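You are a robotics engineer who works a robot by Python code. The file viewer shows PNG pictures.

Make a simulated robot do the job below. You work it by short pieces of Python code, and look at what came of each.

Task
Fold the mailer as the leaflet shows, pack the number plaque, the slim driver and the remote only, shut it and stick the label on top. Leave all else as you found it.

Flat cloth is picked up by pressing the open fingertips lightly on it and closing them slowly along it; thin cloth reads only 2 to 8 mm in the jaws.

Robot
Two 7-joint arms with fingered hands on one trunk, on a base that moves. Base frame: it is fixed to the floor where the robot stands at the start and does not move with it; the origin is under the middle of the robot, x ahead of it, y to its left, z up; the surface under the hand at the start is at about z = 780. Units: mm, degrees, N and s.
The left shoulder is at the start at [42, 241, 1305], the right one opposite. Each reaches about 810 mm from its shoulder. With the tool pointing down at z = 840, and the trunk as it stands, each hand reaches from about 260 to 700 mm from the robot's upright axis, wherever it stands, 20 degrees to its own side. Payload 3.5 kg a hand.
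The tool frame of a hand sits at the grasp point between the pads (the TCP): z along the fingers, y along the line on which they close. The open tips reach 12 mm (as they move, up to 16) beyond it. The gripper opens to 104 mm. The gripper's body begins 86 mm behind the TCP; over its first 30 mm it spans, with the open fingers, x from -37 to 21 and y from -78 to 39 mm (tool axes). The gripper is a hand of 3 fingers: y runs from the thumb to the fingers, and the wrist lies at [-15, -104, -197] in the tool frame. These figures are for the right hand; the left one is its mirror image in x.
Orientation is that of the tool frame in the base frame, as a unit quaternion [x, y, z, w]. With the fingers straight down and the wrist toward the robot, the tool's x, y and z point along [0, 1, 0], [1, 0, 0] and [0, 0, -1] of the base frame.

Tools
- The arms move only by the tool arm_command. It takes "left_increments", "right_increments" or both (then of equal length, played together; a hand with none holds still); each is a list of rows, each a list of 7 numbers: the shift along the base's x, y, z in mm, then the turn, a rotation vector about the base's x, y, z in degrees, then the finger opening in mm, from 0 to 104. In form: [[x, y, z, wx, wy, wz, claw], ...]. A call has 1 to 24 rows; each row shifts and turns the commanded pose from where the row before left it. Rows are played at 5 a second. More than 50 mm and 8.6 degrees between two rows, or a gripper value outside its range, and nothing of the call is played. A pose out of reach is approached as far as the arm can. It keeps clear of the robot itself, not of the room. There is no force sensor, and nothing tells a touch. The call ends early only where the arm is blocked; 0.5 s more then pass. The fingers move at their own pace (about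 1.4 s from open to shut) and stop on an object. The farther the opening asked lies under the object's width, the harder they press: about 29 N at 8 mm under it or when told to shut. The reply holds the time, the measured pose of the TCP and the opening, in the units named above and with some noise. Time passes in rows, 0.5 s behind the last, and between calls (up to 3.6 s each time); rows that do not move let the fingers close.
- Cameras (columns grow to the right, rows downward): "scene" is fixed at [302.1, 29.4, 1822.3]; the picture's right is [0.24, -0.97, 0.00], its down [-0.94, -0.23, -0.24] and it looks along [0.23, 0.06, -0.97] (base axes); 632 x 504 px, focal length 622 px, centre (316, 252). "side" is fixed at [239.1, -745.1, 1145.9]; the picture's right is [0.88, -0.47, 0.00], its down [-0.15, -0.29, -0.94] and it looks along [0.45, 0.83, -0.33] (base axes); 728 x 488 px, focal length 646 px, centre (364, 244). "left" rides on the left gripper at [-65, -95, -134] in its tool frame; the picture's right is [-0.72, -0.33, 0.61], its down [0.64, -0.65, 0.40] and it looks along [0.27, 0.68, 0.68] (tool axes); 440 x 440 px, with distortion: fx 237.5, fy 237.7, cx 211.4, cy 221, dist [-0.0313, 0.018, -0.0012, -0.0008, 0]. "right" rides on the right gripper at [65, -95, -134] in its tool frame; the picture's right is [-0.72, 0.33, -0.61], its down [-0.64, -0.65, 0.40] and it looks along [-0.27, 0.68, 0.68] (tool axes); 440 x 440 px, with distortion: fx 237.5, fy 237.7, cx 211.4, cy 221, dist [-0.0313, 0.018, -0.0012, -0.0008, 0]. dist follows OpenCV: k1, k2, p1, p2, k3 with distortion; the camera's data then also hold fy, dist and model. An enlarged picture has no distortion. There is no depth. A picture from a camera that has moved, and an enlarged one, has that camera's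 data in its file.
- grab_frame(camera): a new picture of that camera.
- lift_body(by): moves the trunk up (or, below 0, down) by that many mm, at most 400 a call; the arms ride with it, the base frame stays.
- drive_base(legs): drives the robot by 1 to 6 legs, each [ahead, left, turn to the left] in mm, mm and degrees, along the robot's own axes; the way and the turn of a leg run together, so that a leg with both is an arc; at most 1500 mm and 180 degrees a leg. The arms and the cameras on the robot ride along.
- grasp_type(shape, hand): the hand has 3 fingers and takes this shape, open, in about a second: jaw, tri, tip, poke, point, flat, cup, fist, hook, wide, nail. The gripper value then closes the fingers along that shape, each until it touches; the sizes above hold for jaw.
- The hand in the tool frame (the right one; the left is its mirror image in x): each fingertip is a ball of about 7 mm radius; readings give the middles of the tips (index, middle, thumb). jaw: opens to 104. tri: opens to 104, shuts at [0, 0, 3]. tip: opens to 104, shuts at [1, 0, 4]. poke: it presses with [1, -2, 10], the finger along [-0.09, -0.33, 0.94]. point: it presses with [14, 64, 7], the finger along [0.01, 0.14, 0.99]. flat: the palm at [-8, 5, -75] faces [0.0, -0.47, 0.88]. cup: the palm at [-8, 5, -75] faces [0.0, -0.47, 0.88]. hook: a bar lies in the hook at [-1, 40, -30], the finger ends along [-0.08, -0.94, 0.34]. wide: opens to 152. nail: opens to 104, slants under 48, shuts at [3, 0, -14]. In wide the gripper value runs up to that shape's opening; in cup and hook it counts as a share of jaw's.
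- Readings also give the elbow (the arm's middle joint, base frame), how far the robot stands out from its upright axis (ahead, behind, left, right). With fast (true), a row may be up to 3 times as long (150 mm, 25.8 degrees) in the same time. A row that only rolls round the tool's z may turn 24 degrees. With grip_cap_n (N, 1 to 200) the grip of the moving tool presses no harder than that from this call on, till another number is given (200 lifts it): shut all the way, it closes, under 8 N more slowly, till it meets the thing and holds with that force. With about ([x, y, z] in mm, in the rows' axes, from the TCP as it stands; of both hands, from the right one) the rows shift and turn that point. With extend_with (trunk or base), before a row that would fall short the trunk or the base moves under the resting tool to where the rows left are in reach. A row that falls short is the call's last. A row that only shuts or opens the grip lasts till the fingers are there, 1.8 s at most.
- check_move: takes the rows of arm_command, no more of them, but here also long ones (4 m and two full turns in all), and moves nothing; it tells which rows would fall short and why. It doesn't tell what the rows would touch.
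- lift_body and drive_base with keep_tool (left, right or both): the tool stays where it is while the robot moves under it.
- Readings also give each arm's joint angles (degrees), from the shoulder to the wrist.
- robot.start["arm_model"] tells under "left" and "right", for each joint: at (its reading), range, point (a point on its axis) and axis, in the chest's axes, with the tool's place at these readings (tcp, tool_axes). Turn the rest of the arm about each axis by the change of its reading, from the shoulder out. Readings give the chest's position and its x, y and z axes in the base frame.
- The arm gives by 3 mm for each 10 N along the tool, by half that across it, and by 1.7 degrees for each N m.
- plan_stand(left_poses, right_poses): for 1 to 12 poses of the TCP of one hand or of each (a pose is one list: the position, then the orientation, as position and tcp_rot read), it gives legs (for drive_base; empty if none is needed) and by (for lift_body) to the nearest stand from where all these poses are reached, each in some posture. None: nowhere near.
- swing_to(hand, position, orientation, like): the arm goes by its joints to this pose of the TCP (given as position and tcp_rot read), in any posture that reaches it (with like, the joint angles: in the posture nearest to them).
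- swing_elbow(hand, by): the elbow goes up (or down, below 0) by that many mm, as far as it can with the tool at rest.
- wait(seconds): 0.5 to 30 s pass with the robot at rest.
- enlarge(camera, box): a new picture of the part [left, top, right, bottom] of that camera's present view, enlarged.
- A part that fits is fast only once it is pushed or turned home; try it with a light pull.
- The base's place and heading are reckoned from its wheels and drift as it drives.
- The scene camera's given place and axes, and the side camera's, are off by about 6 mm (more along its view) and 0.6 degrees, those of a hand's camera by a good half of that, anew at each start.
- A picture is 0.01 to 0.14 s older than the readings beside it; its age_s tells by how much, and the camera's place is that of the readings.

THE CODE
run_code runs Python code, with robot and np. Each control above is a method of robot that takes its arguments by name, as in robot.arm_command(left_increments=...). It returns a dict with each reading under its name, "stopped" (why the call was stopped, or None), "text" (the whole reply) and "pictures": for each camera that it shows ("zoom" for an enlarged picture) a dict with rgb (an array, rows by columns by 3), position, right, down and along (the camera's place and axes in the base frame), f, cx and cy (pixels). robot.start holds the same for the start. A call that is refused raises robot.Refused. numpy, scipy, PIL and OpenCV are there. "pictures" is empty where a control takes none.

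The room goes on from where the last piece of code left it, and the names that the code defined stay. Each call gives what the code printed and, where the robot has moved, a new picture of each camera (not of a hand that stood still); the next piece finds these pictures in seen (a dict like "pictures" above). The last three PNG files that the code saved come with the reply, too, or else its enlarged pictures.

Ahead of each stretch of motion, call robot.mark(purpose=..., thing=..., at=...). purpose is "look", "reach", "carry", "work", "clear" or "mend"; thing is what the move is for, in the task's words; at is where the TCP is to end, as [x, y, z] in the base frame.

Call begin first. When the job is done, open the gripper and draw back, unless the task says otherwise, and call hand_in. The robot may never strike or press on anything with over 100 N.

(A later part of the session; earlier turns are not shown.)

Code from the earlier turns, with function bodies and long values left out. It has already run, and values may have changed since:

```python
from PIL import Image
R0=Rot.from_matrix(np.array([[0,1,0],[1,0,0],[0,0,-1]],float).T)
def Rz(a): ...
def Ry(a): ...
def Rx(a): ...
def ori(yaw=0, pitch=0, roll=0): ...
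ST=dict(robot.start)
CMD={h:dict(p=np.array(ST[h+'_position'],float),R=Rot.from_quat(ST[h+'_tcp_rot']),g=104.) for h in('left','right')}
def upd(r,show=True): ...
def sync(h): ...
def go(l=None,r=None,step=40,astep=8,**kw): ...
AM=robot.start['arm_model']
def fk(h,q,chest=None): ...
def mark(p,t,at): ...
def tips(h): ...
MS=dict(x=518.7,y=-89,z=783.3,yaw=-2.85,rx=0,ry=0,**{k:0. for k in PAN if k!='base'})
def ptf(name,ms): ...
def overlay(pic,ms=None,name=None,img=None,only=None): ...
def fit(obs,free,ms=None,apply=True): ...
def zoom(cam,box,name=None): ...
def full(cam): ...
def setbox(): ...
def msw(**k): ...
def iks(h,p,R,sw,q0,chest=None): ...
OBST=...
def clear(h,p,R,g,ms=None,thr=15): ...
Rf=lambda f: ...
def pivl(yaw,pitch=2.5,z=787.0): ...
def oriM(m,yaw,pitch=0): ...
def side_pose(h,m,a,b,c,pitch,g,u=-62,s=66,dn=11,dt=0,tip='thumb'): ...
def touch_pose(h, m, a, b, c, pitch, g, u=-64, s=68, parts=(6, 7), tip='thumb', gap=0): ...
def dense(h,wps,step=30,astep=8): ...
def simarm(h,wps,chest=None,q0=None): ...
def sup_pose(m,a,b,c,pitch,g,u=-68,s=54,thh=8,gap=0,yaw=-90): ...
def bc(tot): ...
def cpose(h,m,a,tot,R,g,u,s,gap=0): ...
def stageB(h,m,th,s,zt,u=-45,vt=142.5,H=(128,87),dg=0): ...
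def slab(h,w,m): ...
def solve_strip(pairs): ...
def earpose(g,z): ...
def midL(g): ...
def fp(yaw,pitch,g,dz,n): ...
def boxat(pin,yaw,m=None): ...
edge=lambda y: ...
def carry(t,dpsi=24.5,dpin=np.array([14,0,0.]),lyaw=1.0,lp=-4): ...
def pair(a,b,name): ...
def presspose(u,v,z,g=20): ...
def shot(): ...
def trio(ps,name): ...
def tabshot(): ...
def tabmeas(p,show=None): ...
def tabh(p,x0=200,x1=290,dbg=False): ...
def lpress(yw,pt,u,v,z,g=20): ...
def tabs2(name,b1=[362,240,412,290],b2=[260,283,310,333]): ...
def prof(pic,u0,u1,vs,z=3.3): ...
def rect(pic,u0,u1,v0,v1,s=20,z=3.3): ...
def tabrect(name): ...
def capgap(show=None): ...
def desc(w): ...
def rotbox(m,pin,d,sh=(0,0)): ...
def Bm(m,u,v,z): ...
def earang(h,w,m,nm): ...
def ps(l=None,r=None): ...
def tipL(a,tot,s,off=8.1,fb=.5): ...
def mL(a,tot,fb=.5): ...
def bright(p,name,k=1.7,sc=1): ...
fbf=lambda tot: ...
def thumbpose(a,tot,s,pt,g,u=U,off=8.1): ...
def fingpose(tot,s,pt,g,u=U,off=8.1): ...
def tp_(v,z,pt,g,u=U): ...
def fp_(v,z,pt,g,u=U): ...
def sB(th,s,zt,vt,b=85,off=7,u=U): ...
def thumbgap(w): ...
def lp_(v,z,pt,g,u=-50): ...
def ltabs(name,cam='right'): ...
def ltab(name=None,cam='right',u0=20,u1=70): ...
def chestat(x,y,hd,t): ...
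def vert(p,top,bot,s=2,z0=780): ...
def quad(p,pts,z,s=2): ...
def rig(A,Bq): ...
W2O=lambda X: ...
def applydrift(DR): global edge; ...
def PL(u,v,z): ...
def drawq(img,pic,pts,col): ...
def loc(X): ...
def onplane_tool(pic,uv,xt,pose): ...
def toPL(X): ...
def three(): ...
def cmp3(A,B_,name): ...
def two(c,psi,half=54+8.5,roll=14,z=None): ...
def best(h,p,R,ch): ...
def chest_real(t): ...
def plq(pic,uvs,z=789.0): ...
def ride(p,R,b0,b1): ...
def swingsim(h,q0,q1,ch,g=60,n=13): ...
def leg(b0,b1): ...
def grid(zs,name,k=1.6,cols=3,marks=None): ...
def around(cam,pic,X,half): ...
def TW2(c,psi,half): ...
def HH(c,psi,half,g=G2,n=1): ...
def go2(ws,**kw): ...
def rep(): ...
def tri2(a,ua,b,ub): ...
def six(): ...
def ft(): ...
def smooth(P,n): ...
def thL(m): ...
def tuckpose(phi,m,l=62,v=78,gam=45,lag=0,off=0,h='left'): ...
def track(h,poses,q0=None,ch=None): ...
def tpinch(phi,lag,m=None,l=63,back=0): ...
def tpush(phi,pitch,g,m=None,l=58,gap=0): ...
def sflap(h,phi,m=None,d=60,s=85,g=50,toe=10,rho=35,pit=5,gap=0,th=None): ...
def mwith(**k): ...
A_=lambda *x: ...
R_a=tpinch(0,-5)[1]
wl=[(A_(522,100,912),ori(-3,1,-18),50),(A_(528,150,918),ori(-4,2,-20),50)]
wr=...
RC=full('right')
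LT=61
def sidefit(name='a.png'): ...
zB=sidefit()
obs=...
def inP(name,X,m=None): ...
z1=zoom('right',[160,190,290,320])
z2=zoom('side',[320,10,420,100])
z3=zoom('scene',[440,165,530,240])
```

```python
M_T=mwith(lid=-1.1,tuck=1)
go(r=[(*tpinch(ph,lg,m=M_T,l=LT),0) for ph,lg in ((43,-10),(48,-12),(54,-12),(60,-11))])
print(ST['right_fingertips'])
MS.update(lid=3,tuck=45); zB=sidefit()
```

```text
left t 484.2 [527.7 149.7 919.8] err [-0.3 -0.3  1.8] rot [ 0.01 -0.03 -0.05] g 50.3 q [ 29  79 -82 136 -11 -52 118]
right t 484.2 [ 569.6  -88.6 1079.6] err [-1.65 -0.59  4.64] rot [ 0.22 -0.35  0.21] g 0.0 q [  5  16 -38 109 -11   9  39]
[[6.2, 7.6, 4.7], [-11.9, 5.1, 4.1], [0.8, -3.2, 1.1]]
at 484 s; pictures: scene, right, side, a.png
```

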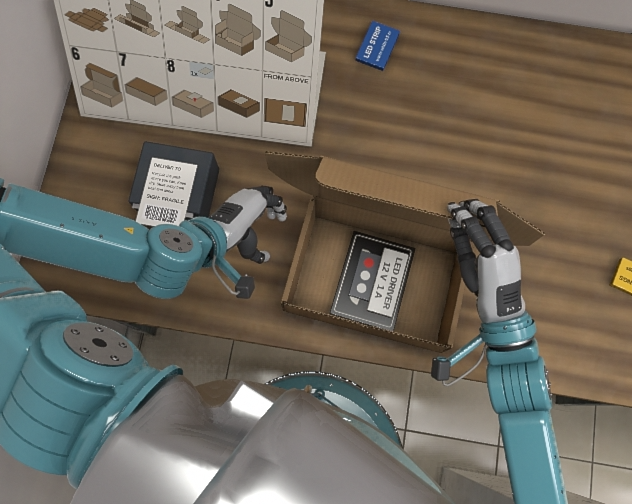

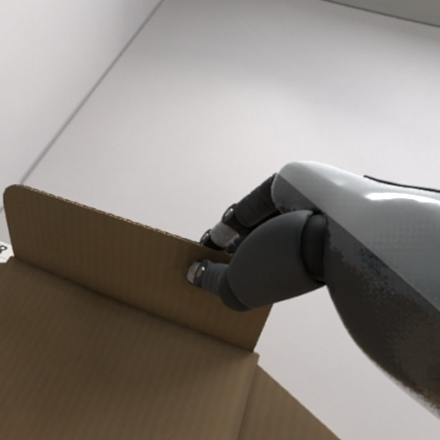

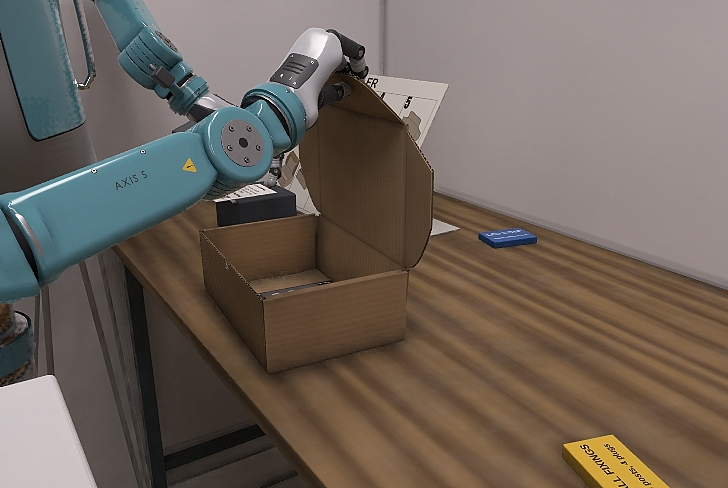

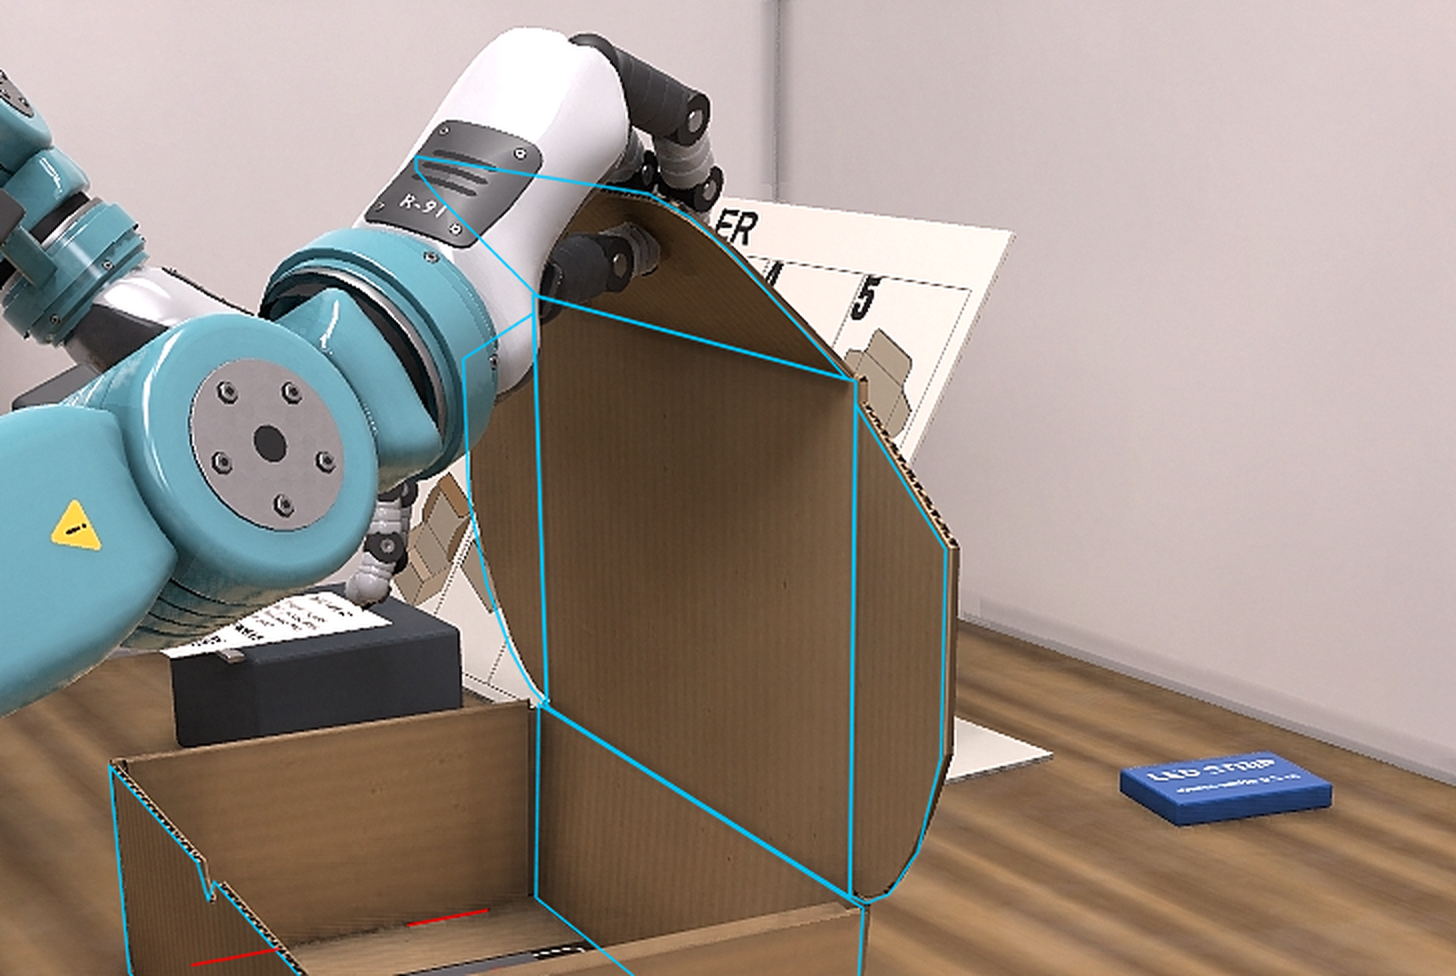

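```python
MS.update(lid=2.2,tuck=46); print([inP('tuck',t)-[344,0,0] for t in tips('right')])
go(r=[(*tpinch(ph,lg,m=M_T,l=l_),0) for ph,lg,l_ in ((68,-8,60),(76,-4,59),(84,1,58),(92,6,58),(100,13,57))])
print(ST['right_fingertips'])
MS.update(lid=-1,tuck=92); zB=sidefit(); print([inP('tuck',t)-[344,0,0] for t in tips('right')])
```

```text
[array([ 62.7, -56.9,  -5. ]), array([ 52.5, -72. ,  -6.4]), array([ 58.5, -63.3,   5. ])]
left t 485.7 [527.  149.6 918.8] err [-1.  -0.4  0.8] rot [ 0.01 -0.03 -0.05] g 50.3 q [ 29  79 -82 136 -11 -52 118]
right t 485.7 [ 562.1  -87.8 1035.9] err [-2.15  0.06  1.59] rot [ 0.09 -0.61  0.04] g 0.0 q [  3   8 -34  87 -14  42  29]
[[4.3, 4.0, 2.5], [-10.4, 6.5, 4.4], [-1.2, -7.5, 2.2]]
[array([ 61.5, -59.1,   0.5]), array([ 51.4, -70. ,  -1.2]), array([ 59.5, -63.7,  12.2])]
at 486 s; pictures: scene, right, side, a.png
```

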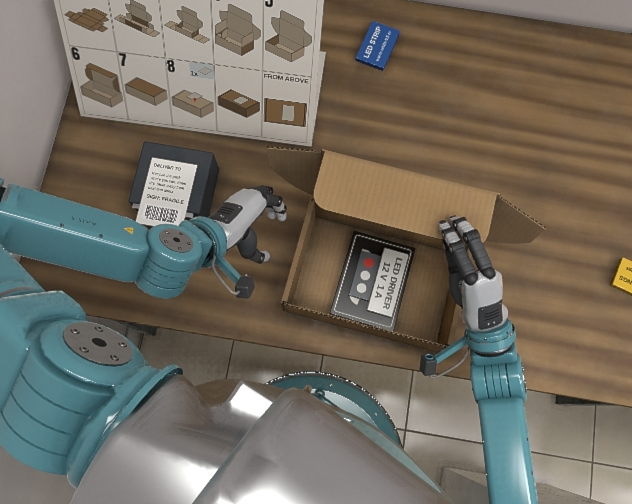

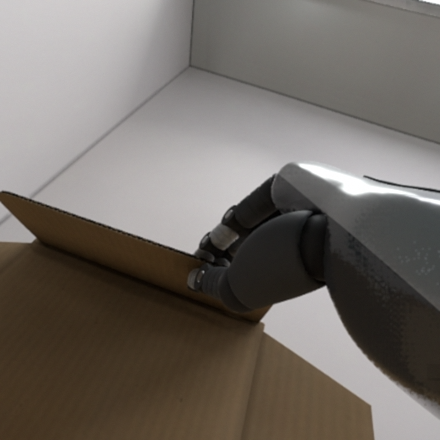

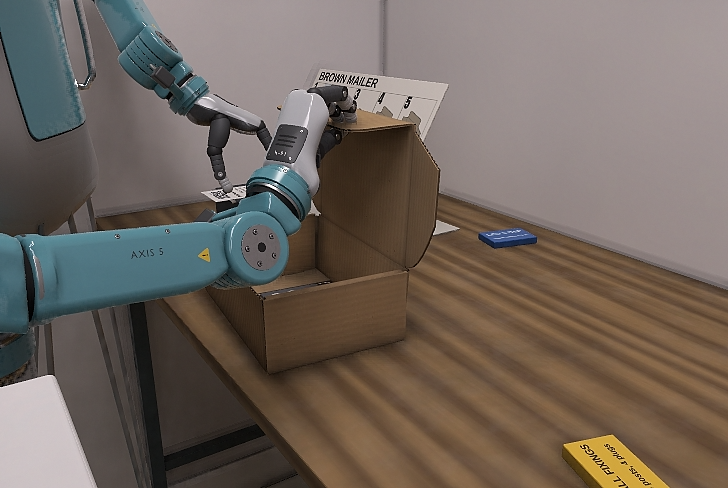

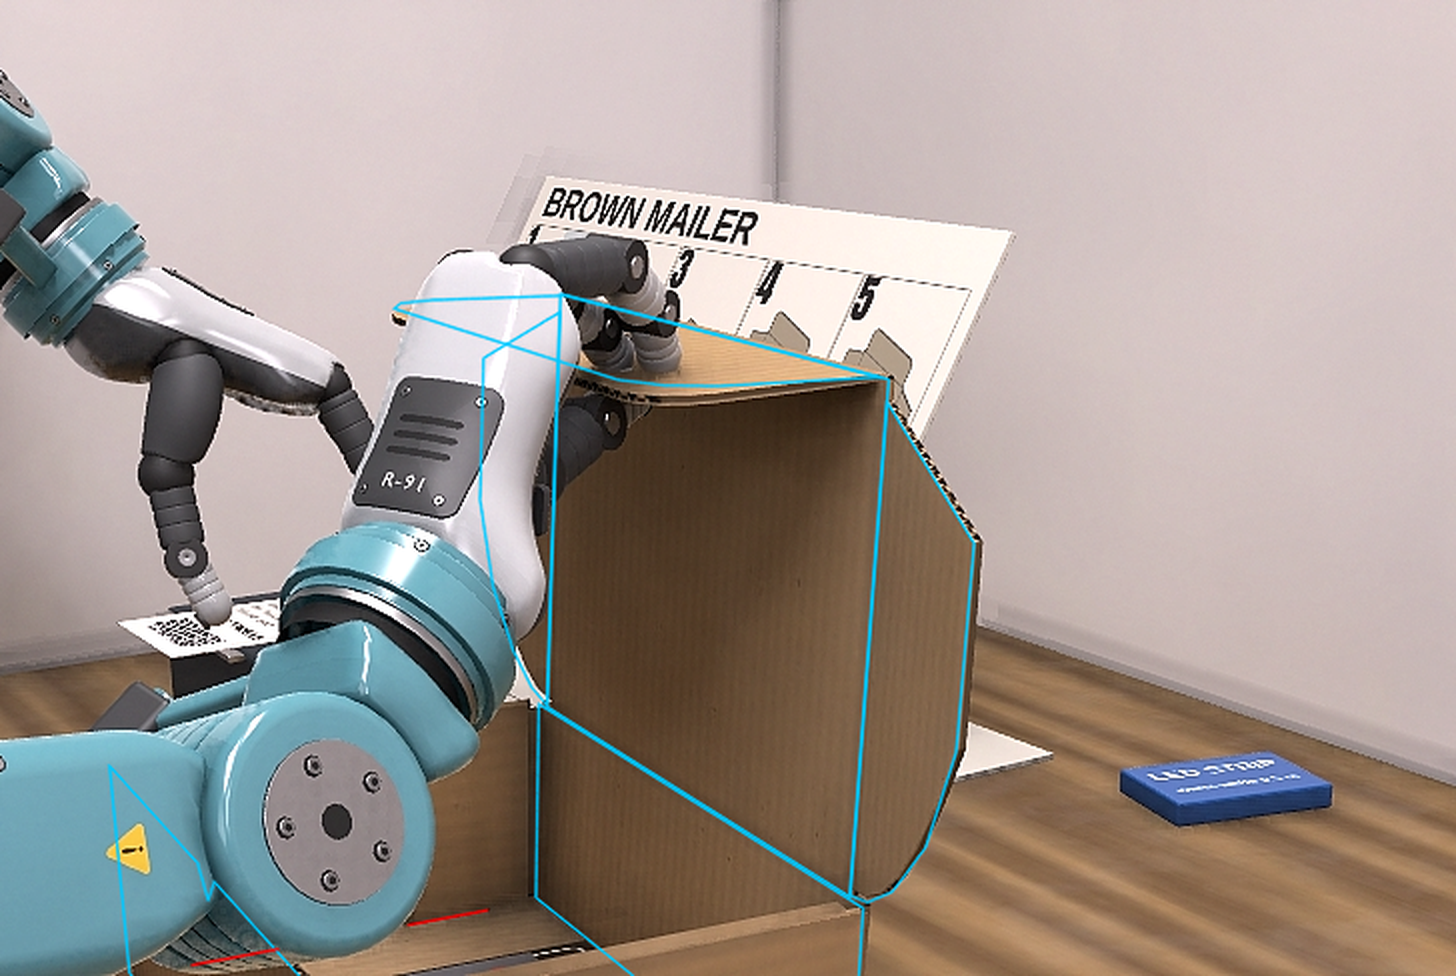

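```python
MS.update(lid=-1.3,tuck=98); M_T=mwith(lid=-1.3)
def tp(phi,pit,g,gc,l): 
    p,R=tpush(phi,pit,g,m=M_T,l=l,gap=-2); return (p,R,gc)
W1=[tp(101,83,10,8,52),tp(102,80,22,20,53),tp(103,77,35,33,54),tp(105,74,47,46,55),tp(110,71,50,50,56),tp(119,68,50,50,57),tp(128,65,50,50,58),tp(137,63,50,50,58)]
go(r=W1)
MS.update(tuck=135); zB=sidefit(); print([inP('tuck',t)-[344,0,0] for t in tips('right')])
```

```text
left t 487.8 [526.9 149.6 918.8] err [-1.1 -0.4  0.8] rot [ 0.01 -0.03 -0.05] g 50.3 q [ 29  79 -82 136 -11 -52 118]
right t 487.8 [552.4 -85.6 985.2] err [-1.7   1.01  4.6 ] rot [ 0.07 -1.28  0.32] g 55.8 q [  0  13 -37  94 -12  22  36]
[array([ 60.7, -54.9, -20.2]), array([ 47.5, -68.7, -15. ]), array([118.7, -59.9,   8. ])]
at 488 s; pictures: scene, right, side, a.png
```

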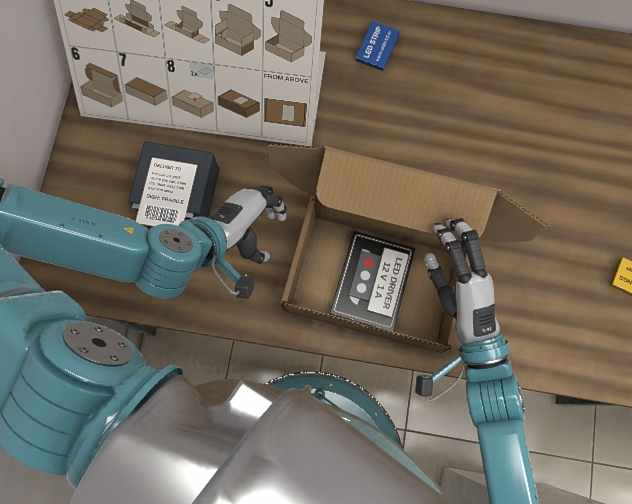

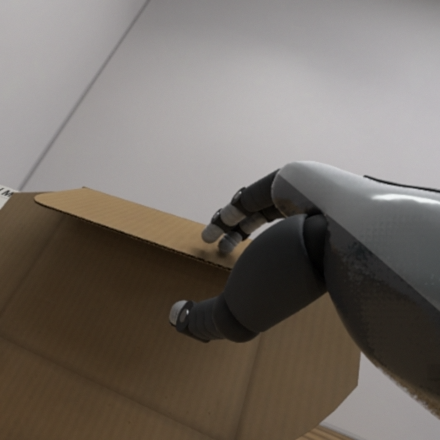

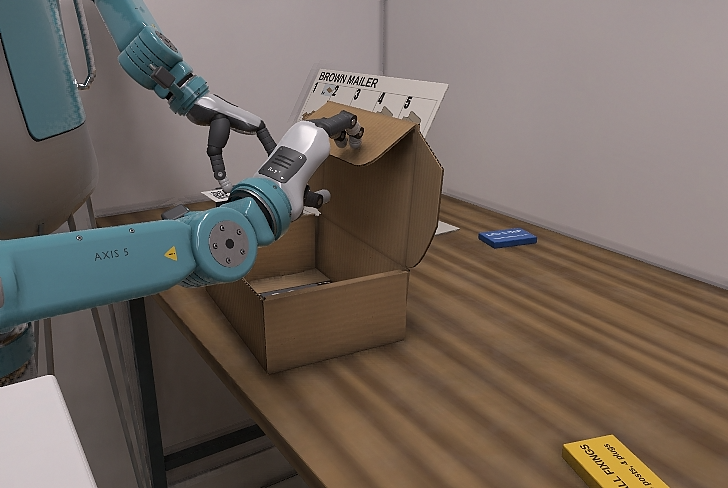

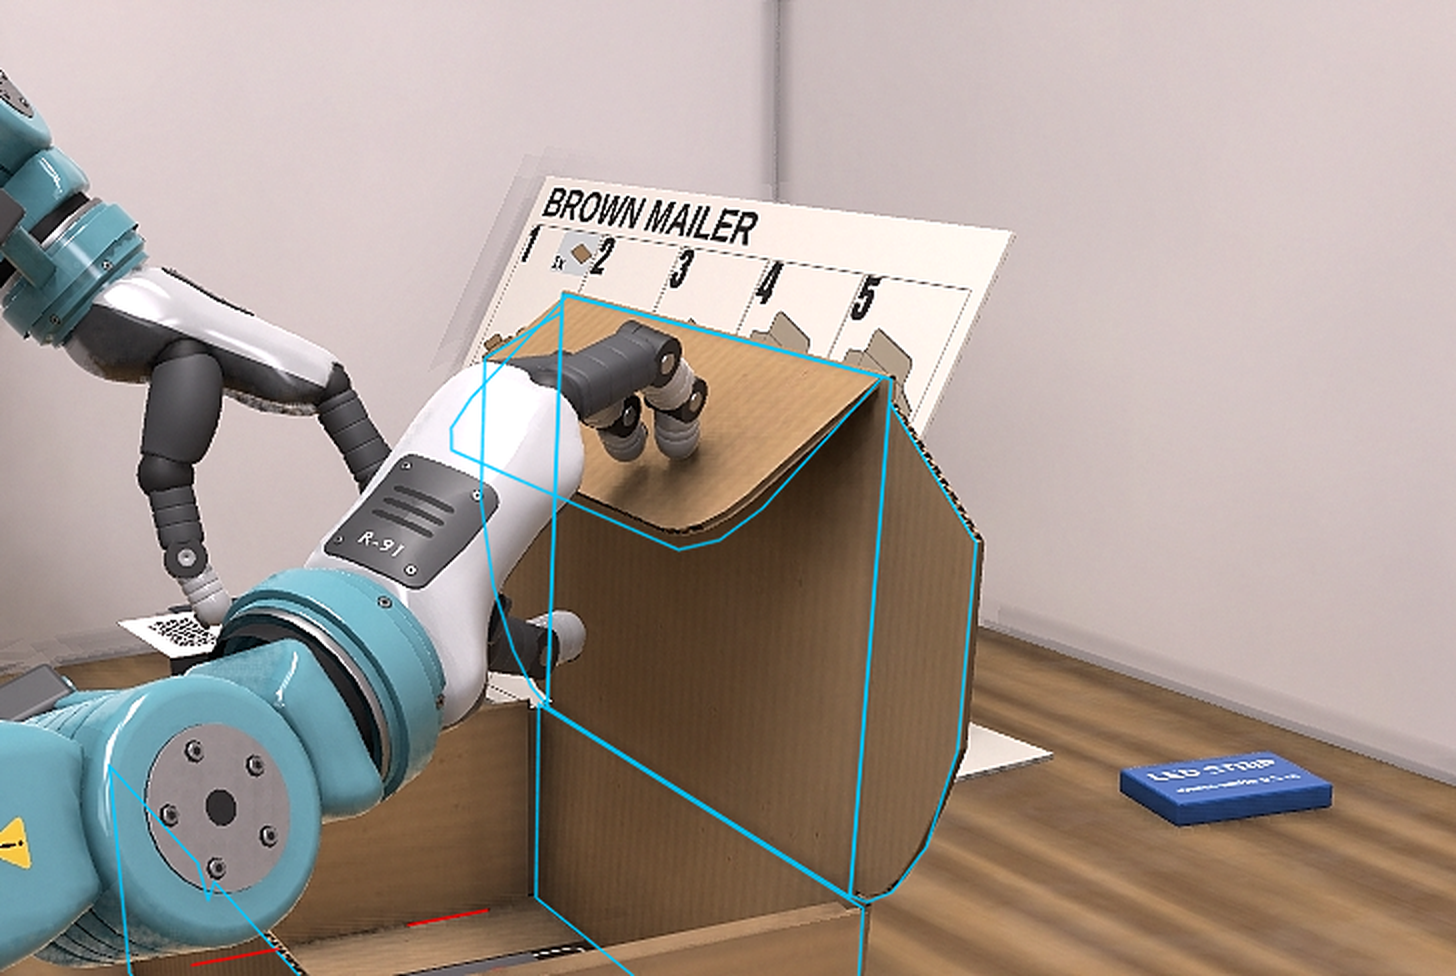

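```python
W2=[tp(145,61,50,50,60),tp(153,59,50,50,62),tp(161,58,50,50,64)]
for w in W2: print(np.round(w[0]),clear('right',*w,mwith(tuck=150),thr=25))
go(r=W2)
MS.update(tuck=148,lid=-4); zB=sidefit(); print([inP('tuck',t)-[344,0,0] for t in tips('right')])
```

```text
[557. -87. 974.] tuck/m3-3 tuck/i3-12 tuck/m2-15
[562. -87. 967.] tuck/m3-_6 tuck/i3-4 tuck/m2-7 tuck/i2-16
[568. -87. 961.] tuck/m3-_8 tuck/i3-_5 tuck/m2-_3 tuck/i2-7 tuck/m1-18 lid/m3+21
left t 489.5 [528.1 150.7 920.7] err [0.1 0.7 2.7] rot [ 0.01 -0.03 -0.05] g 50.3 q [ 29  79 -82 136 -11 -52 118]
right t 489.5 [567.2 -86.1 960.3] err [-0.46  0.82 -0.36] rot [-0.16  0.13  0.16] g 48.2 q [  3  13 -39  91 -10  18  39]
[array([ 70.1, -55. ,  -6.8]), array([ 71.6, -68.5,   4.2]), array([133.8, -60.2,   3.5])]
at 490 s; pictures: scene, right, side, a.png
```

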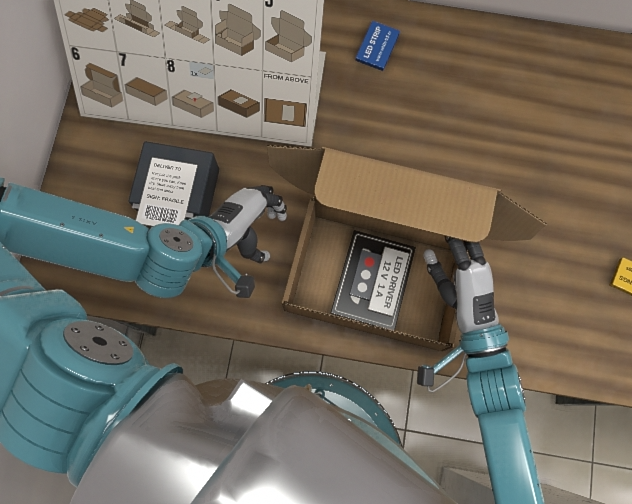

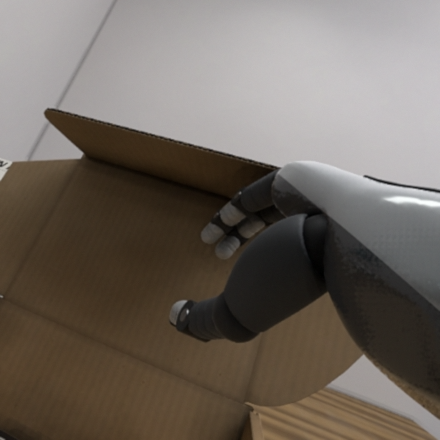

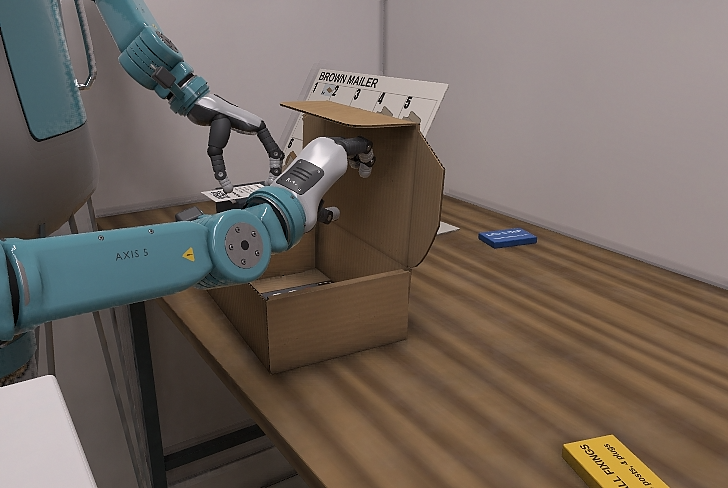

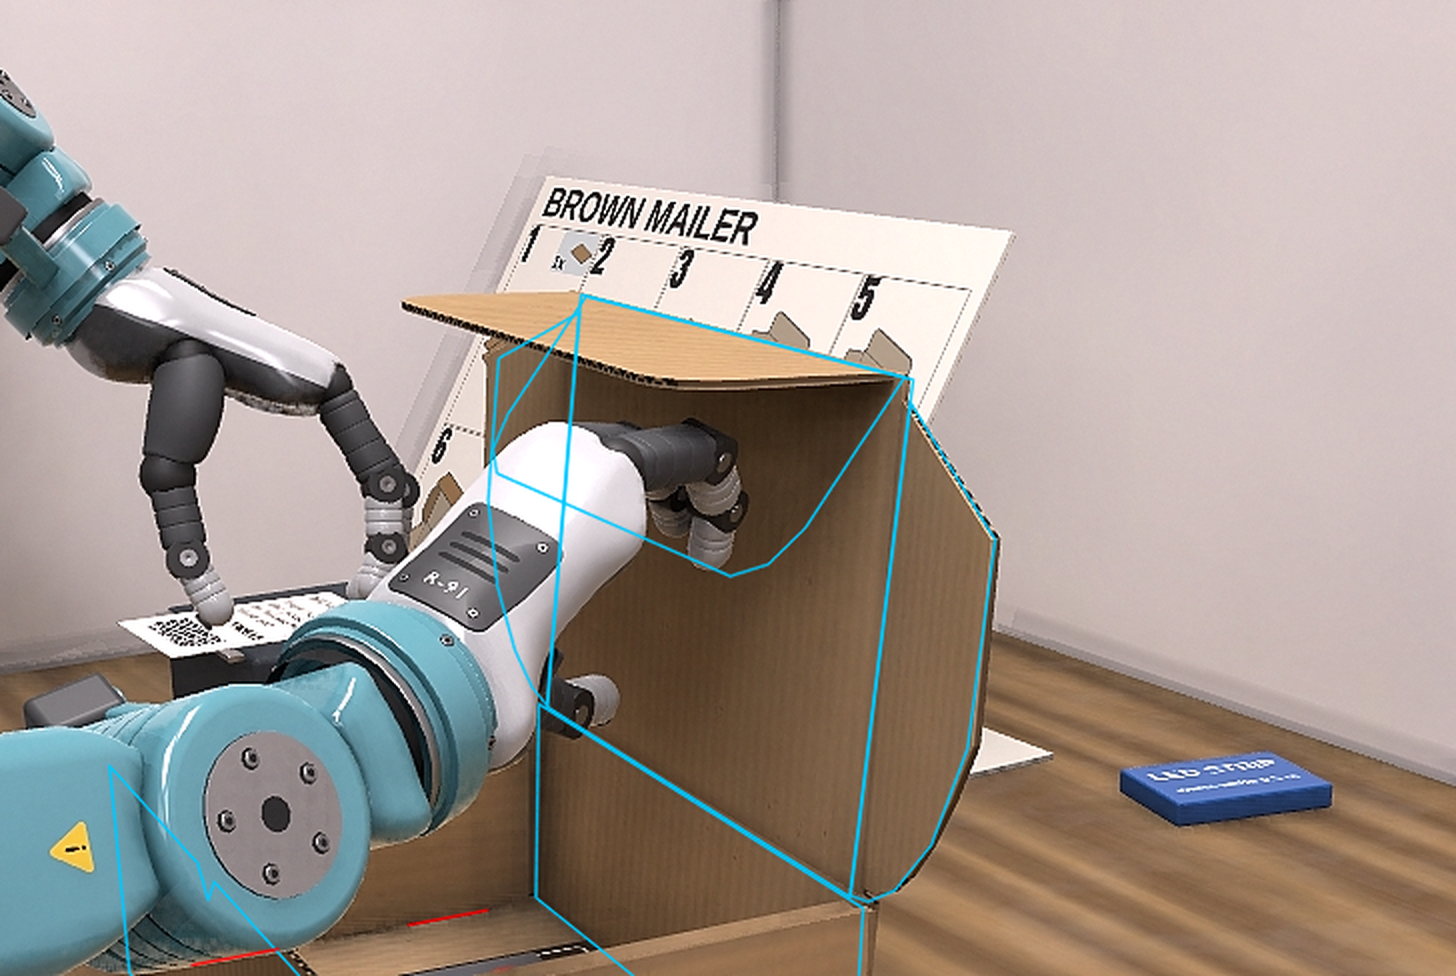

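```python
zA=zoom('scene',[255,120,555,360]); bright(zA,'a.png',1.3,2)
LC=full('left'); zl1=zoom('left',[0,280,160,440]); bright(zl1,'b.png',1.6,2)
zl2=zoom('side',[190,165,310,245]); bright(zl2,'c.png',1.6,2)
print(OBST['printer'],OBST['label'])
```

```text
((np.float64(601.5647744988329), np.float64(343.64262603854), np.float64(816.9999999999998)), (55, 59, 37), np.float64(3.553597654222277)) ((np.float64(529.5016668752105), np.float64(338.4552837878072), np.float64(853.9999999999998)), (16, 39, 3), np.float64(3.553597654222277))
at 490 s; pictures: a.png, b.png, c.png
```

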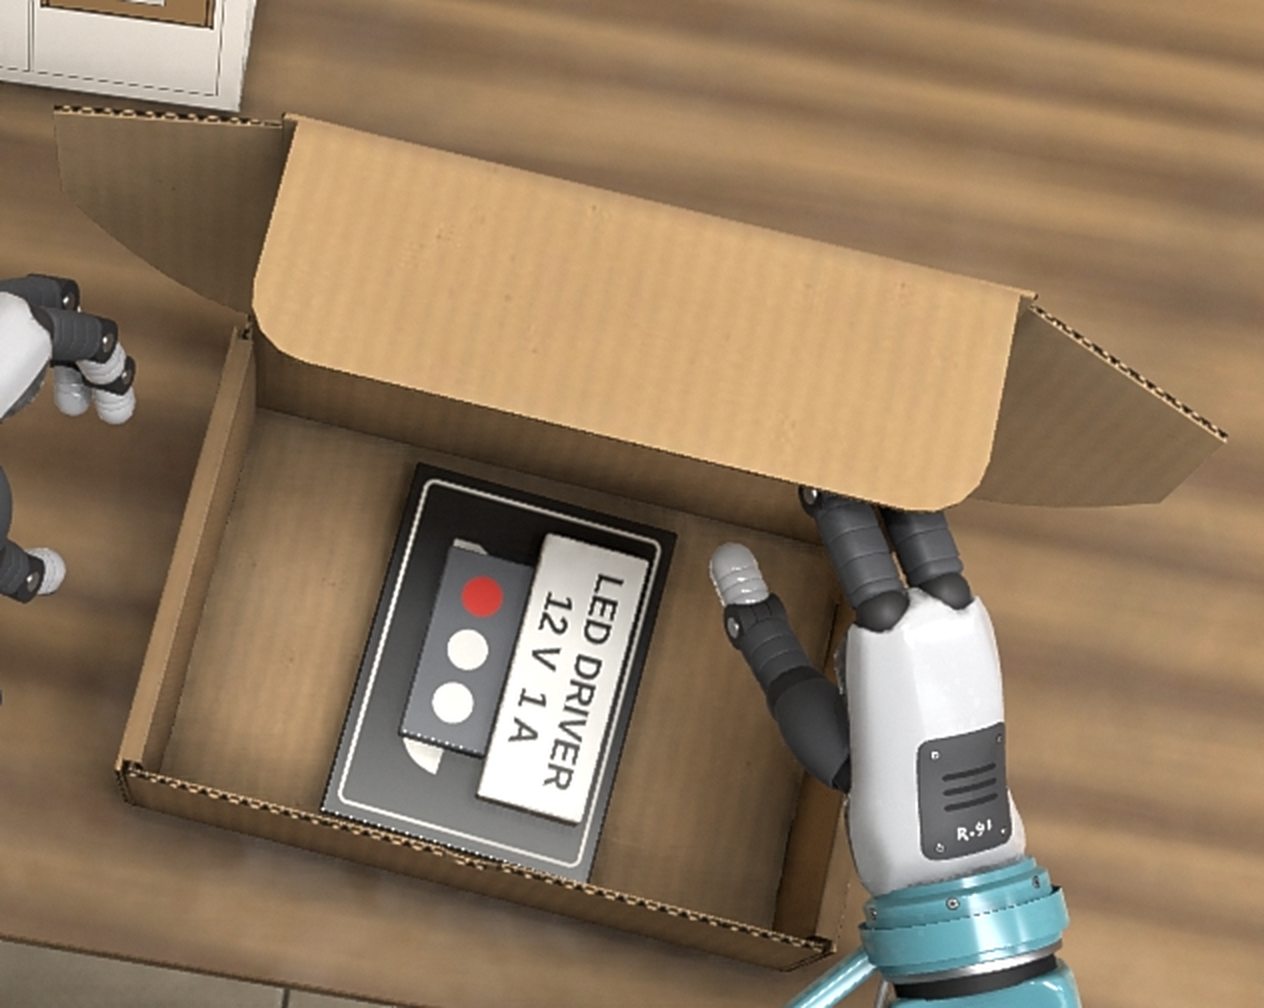

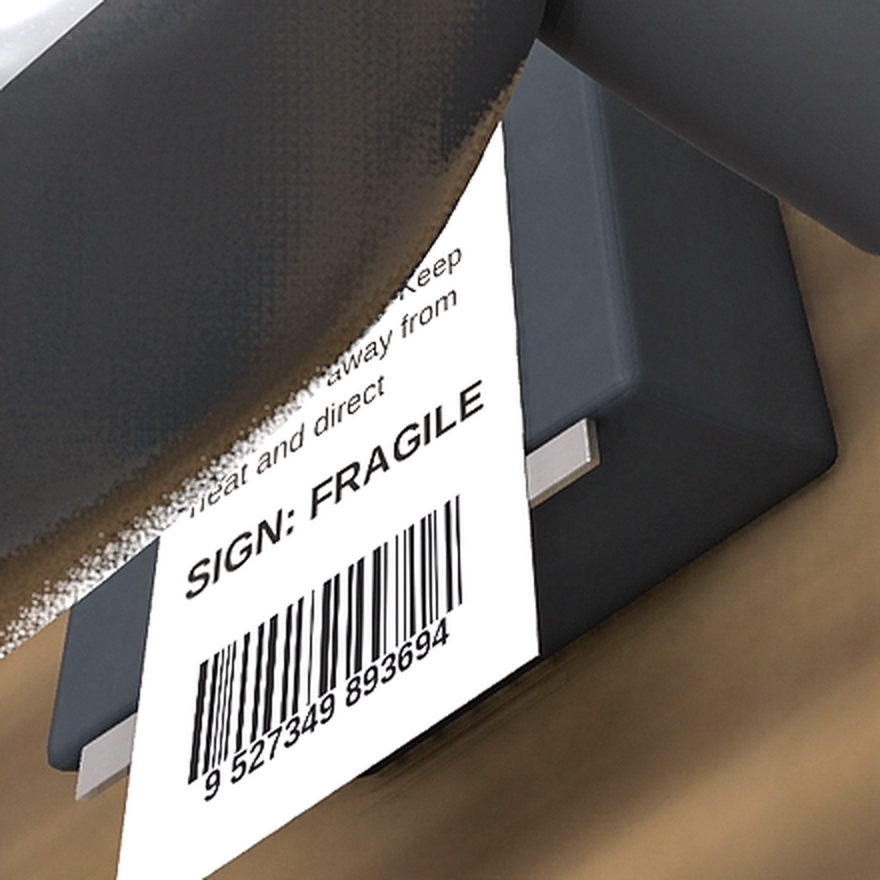

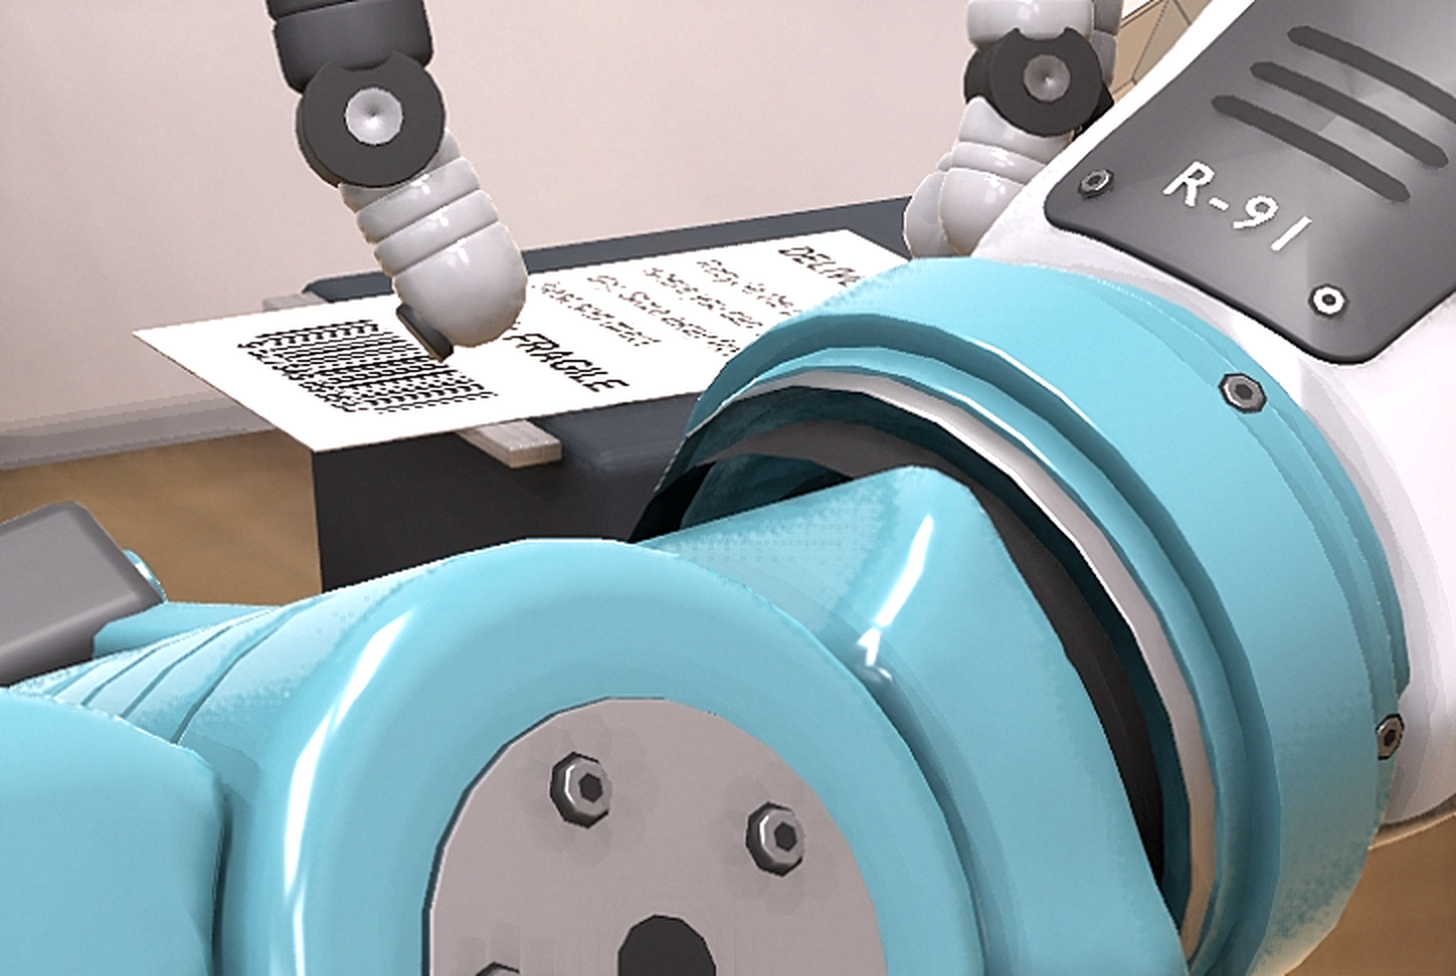

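```python
obs=[(zA,(284/2,114/2),('lid',344,122.5)),(zA,(1035/2,297/2),('lid',344,-122.5)),(zA,(1226/2,440/2),('flapR',309,-200.7)),(zA,(55/2,108/2),('flapL',309,200.7)),
     (zA,(115/2,769/2),('sideL',-87.4,216.7,-3)),(zA,(833/2,953/2),('sideR',-87.4,-216.7,-3)),(zA,(257/2,405/2),('base',88,125.5)),
     (zB,(905/2,376/2),('lid',344,-122.5)),(zB,(994/2,541/2),('flapR',309,-200.7)),(zB,(403/2,304/2),('tuck',420,104)),(zB,(680/2,385/2),('tuck',423,-97)),(zB,(868/2,901/2),('lid',175.5,-122.5))]
MS.update(tuck=93,lid=-1.5); fit(obs,['x','y','yaw','lid','tuck','flapL','flapR']); setbox()
def torso_gap(h,q,ch):
    p,R,pts=fk(h,q,ch); e,w=pts[3],pts[5]; cp,cR=ch
    P=np.vstack([np.linspace(e,w,7),[p+R.apply([-15*(1 if h=='right' else -1),-72,-165])]]); r=np.full(len(P),48.)
    cam=p+R.apply([66*(1 if h=='right' else -1),-100,-140]); P=np.vstack([P,cam]); r=np.r_[r,22]
    L=cR.inv().apply(P-cp); Q=np.abs(L-[0,0,-150])-[142-70,187-70,233-70]; d1=np.linalg.norm(np.maximum(Q,0),axis=1)-70-r
    d2=np.where(L[:,2]<-330,np.hypot(L[:,0],L[:,1])-165-r,999)
    return round(min(d1.min(),d2.min()))
def best2(h,p,R,ch):
    rng=np.array(AM[h]['range']); bb=(-99,)
    for sw in (20,45,70,95):
        q,e=iks(h,p,R,sw,AM[h]['at'],ch)
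        if e>1: continue
        mg=np.minimum(q-rng[:,0],rng[:,1]-q).min(); tg=torso_gap(h,q,ch); sc=min(mg,tg*0.6,(q[3]-10)*0.8)
        if sc>bb[0]: bb=(round(sc),round(mg),tg,sw)
    return bb
def labR(yaw,pitch,gam): return Rz(yaw)*Ry(-pitch)*Rx(-gam)*R0
def evalstand(x,y,hd,t,gam):
    ch=chestat(x,y,hd,t)
    J=[('left',A_(524.5,338,855),labR(3.5,65,gam)),('left',A_(484,-23,894),labR(-1.5,60,gam)),('left',*sflap('left',0)),('left',*sflap('left',100,d=28,s=115,th=65,toe=20)),('right',*sflap('right',12)),('right',*sflap('right',100,d=28,s=115,th=65,toe=20))]
    return [best2(h,p,R,ch) for h,p,R in J]
for st in ((70,40,0,15),(70,40,-8,15),(90,70,0,15),(40,60,0,-20),(60,100,-10,0)):
    for gam in (20,40):
        print(st,gam,evalstand(*st,gam))
```

```text
{'x': 525.4, 'y': -24.3, 'yaw': -0.4, 'lid': -3.1, 'tuck': 94.5, 'flapL': -1.3, 'flapR': 13.9} res mm [0.46 2.36 0.97 0.7  2.64 1.87 0.77 3.44 1.03 3.42 9.27 3.54]
(70, 40, 0, 15) 20 [(36, 42, 101, 45), (1, 12, 2, 95), (57, 57, 207, 70), (42, 42, 141, 95), (59, 59, 186, 45), (46, 46, 181, 95)]
(70, 40, 0, 15) 40 [(1, 9, 117, 95), (26, 36, 44, 70), (57, 57, 207, 70), (42, 42, 141, 95), (59, 59, 186, 45), (46, 46, 181, 95)]
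(70, 40, -8, 15) 20 [(40, 51, 139, 70), (1, 12, 2, 95), (49, 49, 172, 45), (36, 36, 70, 20), (51, 65, 217, 70), (53, 53, 190, 70)]
(70, 40, -8, 15) 40 [(17, 29, 99, 20), (29, 42, 49, 70), (49, 49, 172, 45), (36, 36, 70, 20), (51, 65, 217, 70), (53, 53, 190, 70)]
(90, 70, 0, 15) 20 [(41, 47, 154, 95), (-11, 22, -19, 70), (51, 51, 195, 70), (39, 39, 102, 45), (59, 59, 191, 45), (45, 45, 182, 95)]
(90, 70, 0, 15) 40 [(22, 36, 146, 95), (13, 15, 22, 95), (51, 51, 195, 70), (39, 39, 102, 45), (59, 59, 191, 45), (45, 45, 182, 95)]
(40, 60, 0, -20) 20 [(46, 57, 152, 70), (16, 28, 27, 70), (58, 58, 211, 70), (41, 41, 129, 45), (56, 64, 243, 70), (46, 46, 212, 95)]
(40, 60, 0, -20) 40 [(28, 43, 172, 95), (36, 36, 61, 70), (58, 58, 211, 70), (41, 41, 129, 45), (56, 64, 243, 70), (46, 46, 212, 95)]
(60, 100, -10, 0) 20 [(49, 54, 136, 70), (7, 13, 12, 95), (46, 46, 166, 45), (34, 34, 61, 20), (42, 43, 149, 20), (59, 60, 216, 70)]
(60, 100, -10, 0) 40 [(35, 41, 101, 45), (20, 20, 45, 70), (46, 46, 166, 45), (34, 34, 61, 20), (42, 43, 149, 20), (59, 60, 216, 70)]
at 490 s; pictures: none, as the robot has not moved
```

```python
print(evalstand(40,60,-3,15,35))
mark('reach','side flaps of the lid',sflap('right',12,gap=10)[0])
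r=robot.drive_base(legs=[leg(ST['robot x, y, heading'],(40,60,-3))],keep_tool='both'); upd(r); print([x for x in r['text'].split('\n') if x.split(':')[0] not in r], ST['robot x, y, heading'], r['stopped'], ST['left_elbow'],ST['right_elbow'])
sync('right'); sync('left')
LC=full('left'); RC=full('right')
Image.fromarray(overlay(dict(LC,rgb=np.clip(LC['rgb']*1.5,0,255)),MS,only=['lid','tuck','flapL','back','front','sideL'])).resize((880,880),Image.LANCZOS).save('a.png')
Image.fromarray(overlay(dict(RC,rgb=np.clip(RC['rgb']*1.5,0,255)),MS,only=['lid','tuck','flapR','flapL','back','sideR'])).resize((880,880),Image.LANCZOS).save('b.png')
```

```text
[(17, 29, 87, 20), (29, 32, 49, 70), (58, 62, 208, 70), (46, 46, 126, 45), (47, 57, 186, 45), (57, 57, 213, 70)]
left t 493.2 [526.6 154.1 919.5] err [-1.4  4.1  1.5] rot [0.02 0.07 0.51] g 50.3 q [ 54  43 -83 105  22 -48  86]
right t 493.2 [566.3 -83.2 959.2] err [-1.36  3.72 -1.46] rot [ 0.12 -0.12  0.65] g 50.3 q [ 10  20 -25  81  -4  23  43]
[] [39.4, 59.6, -2.7] None [286.6, 476.6, 1166.3] [124.1, -276.0, 1031.9]
at 493 s; pictures: scene, right, left, side, a.png, b.png
```

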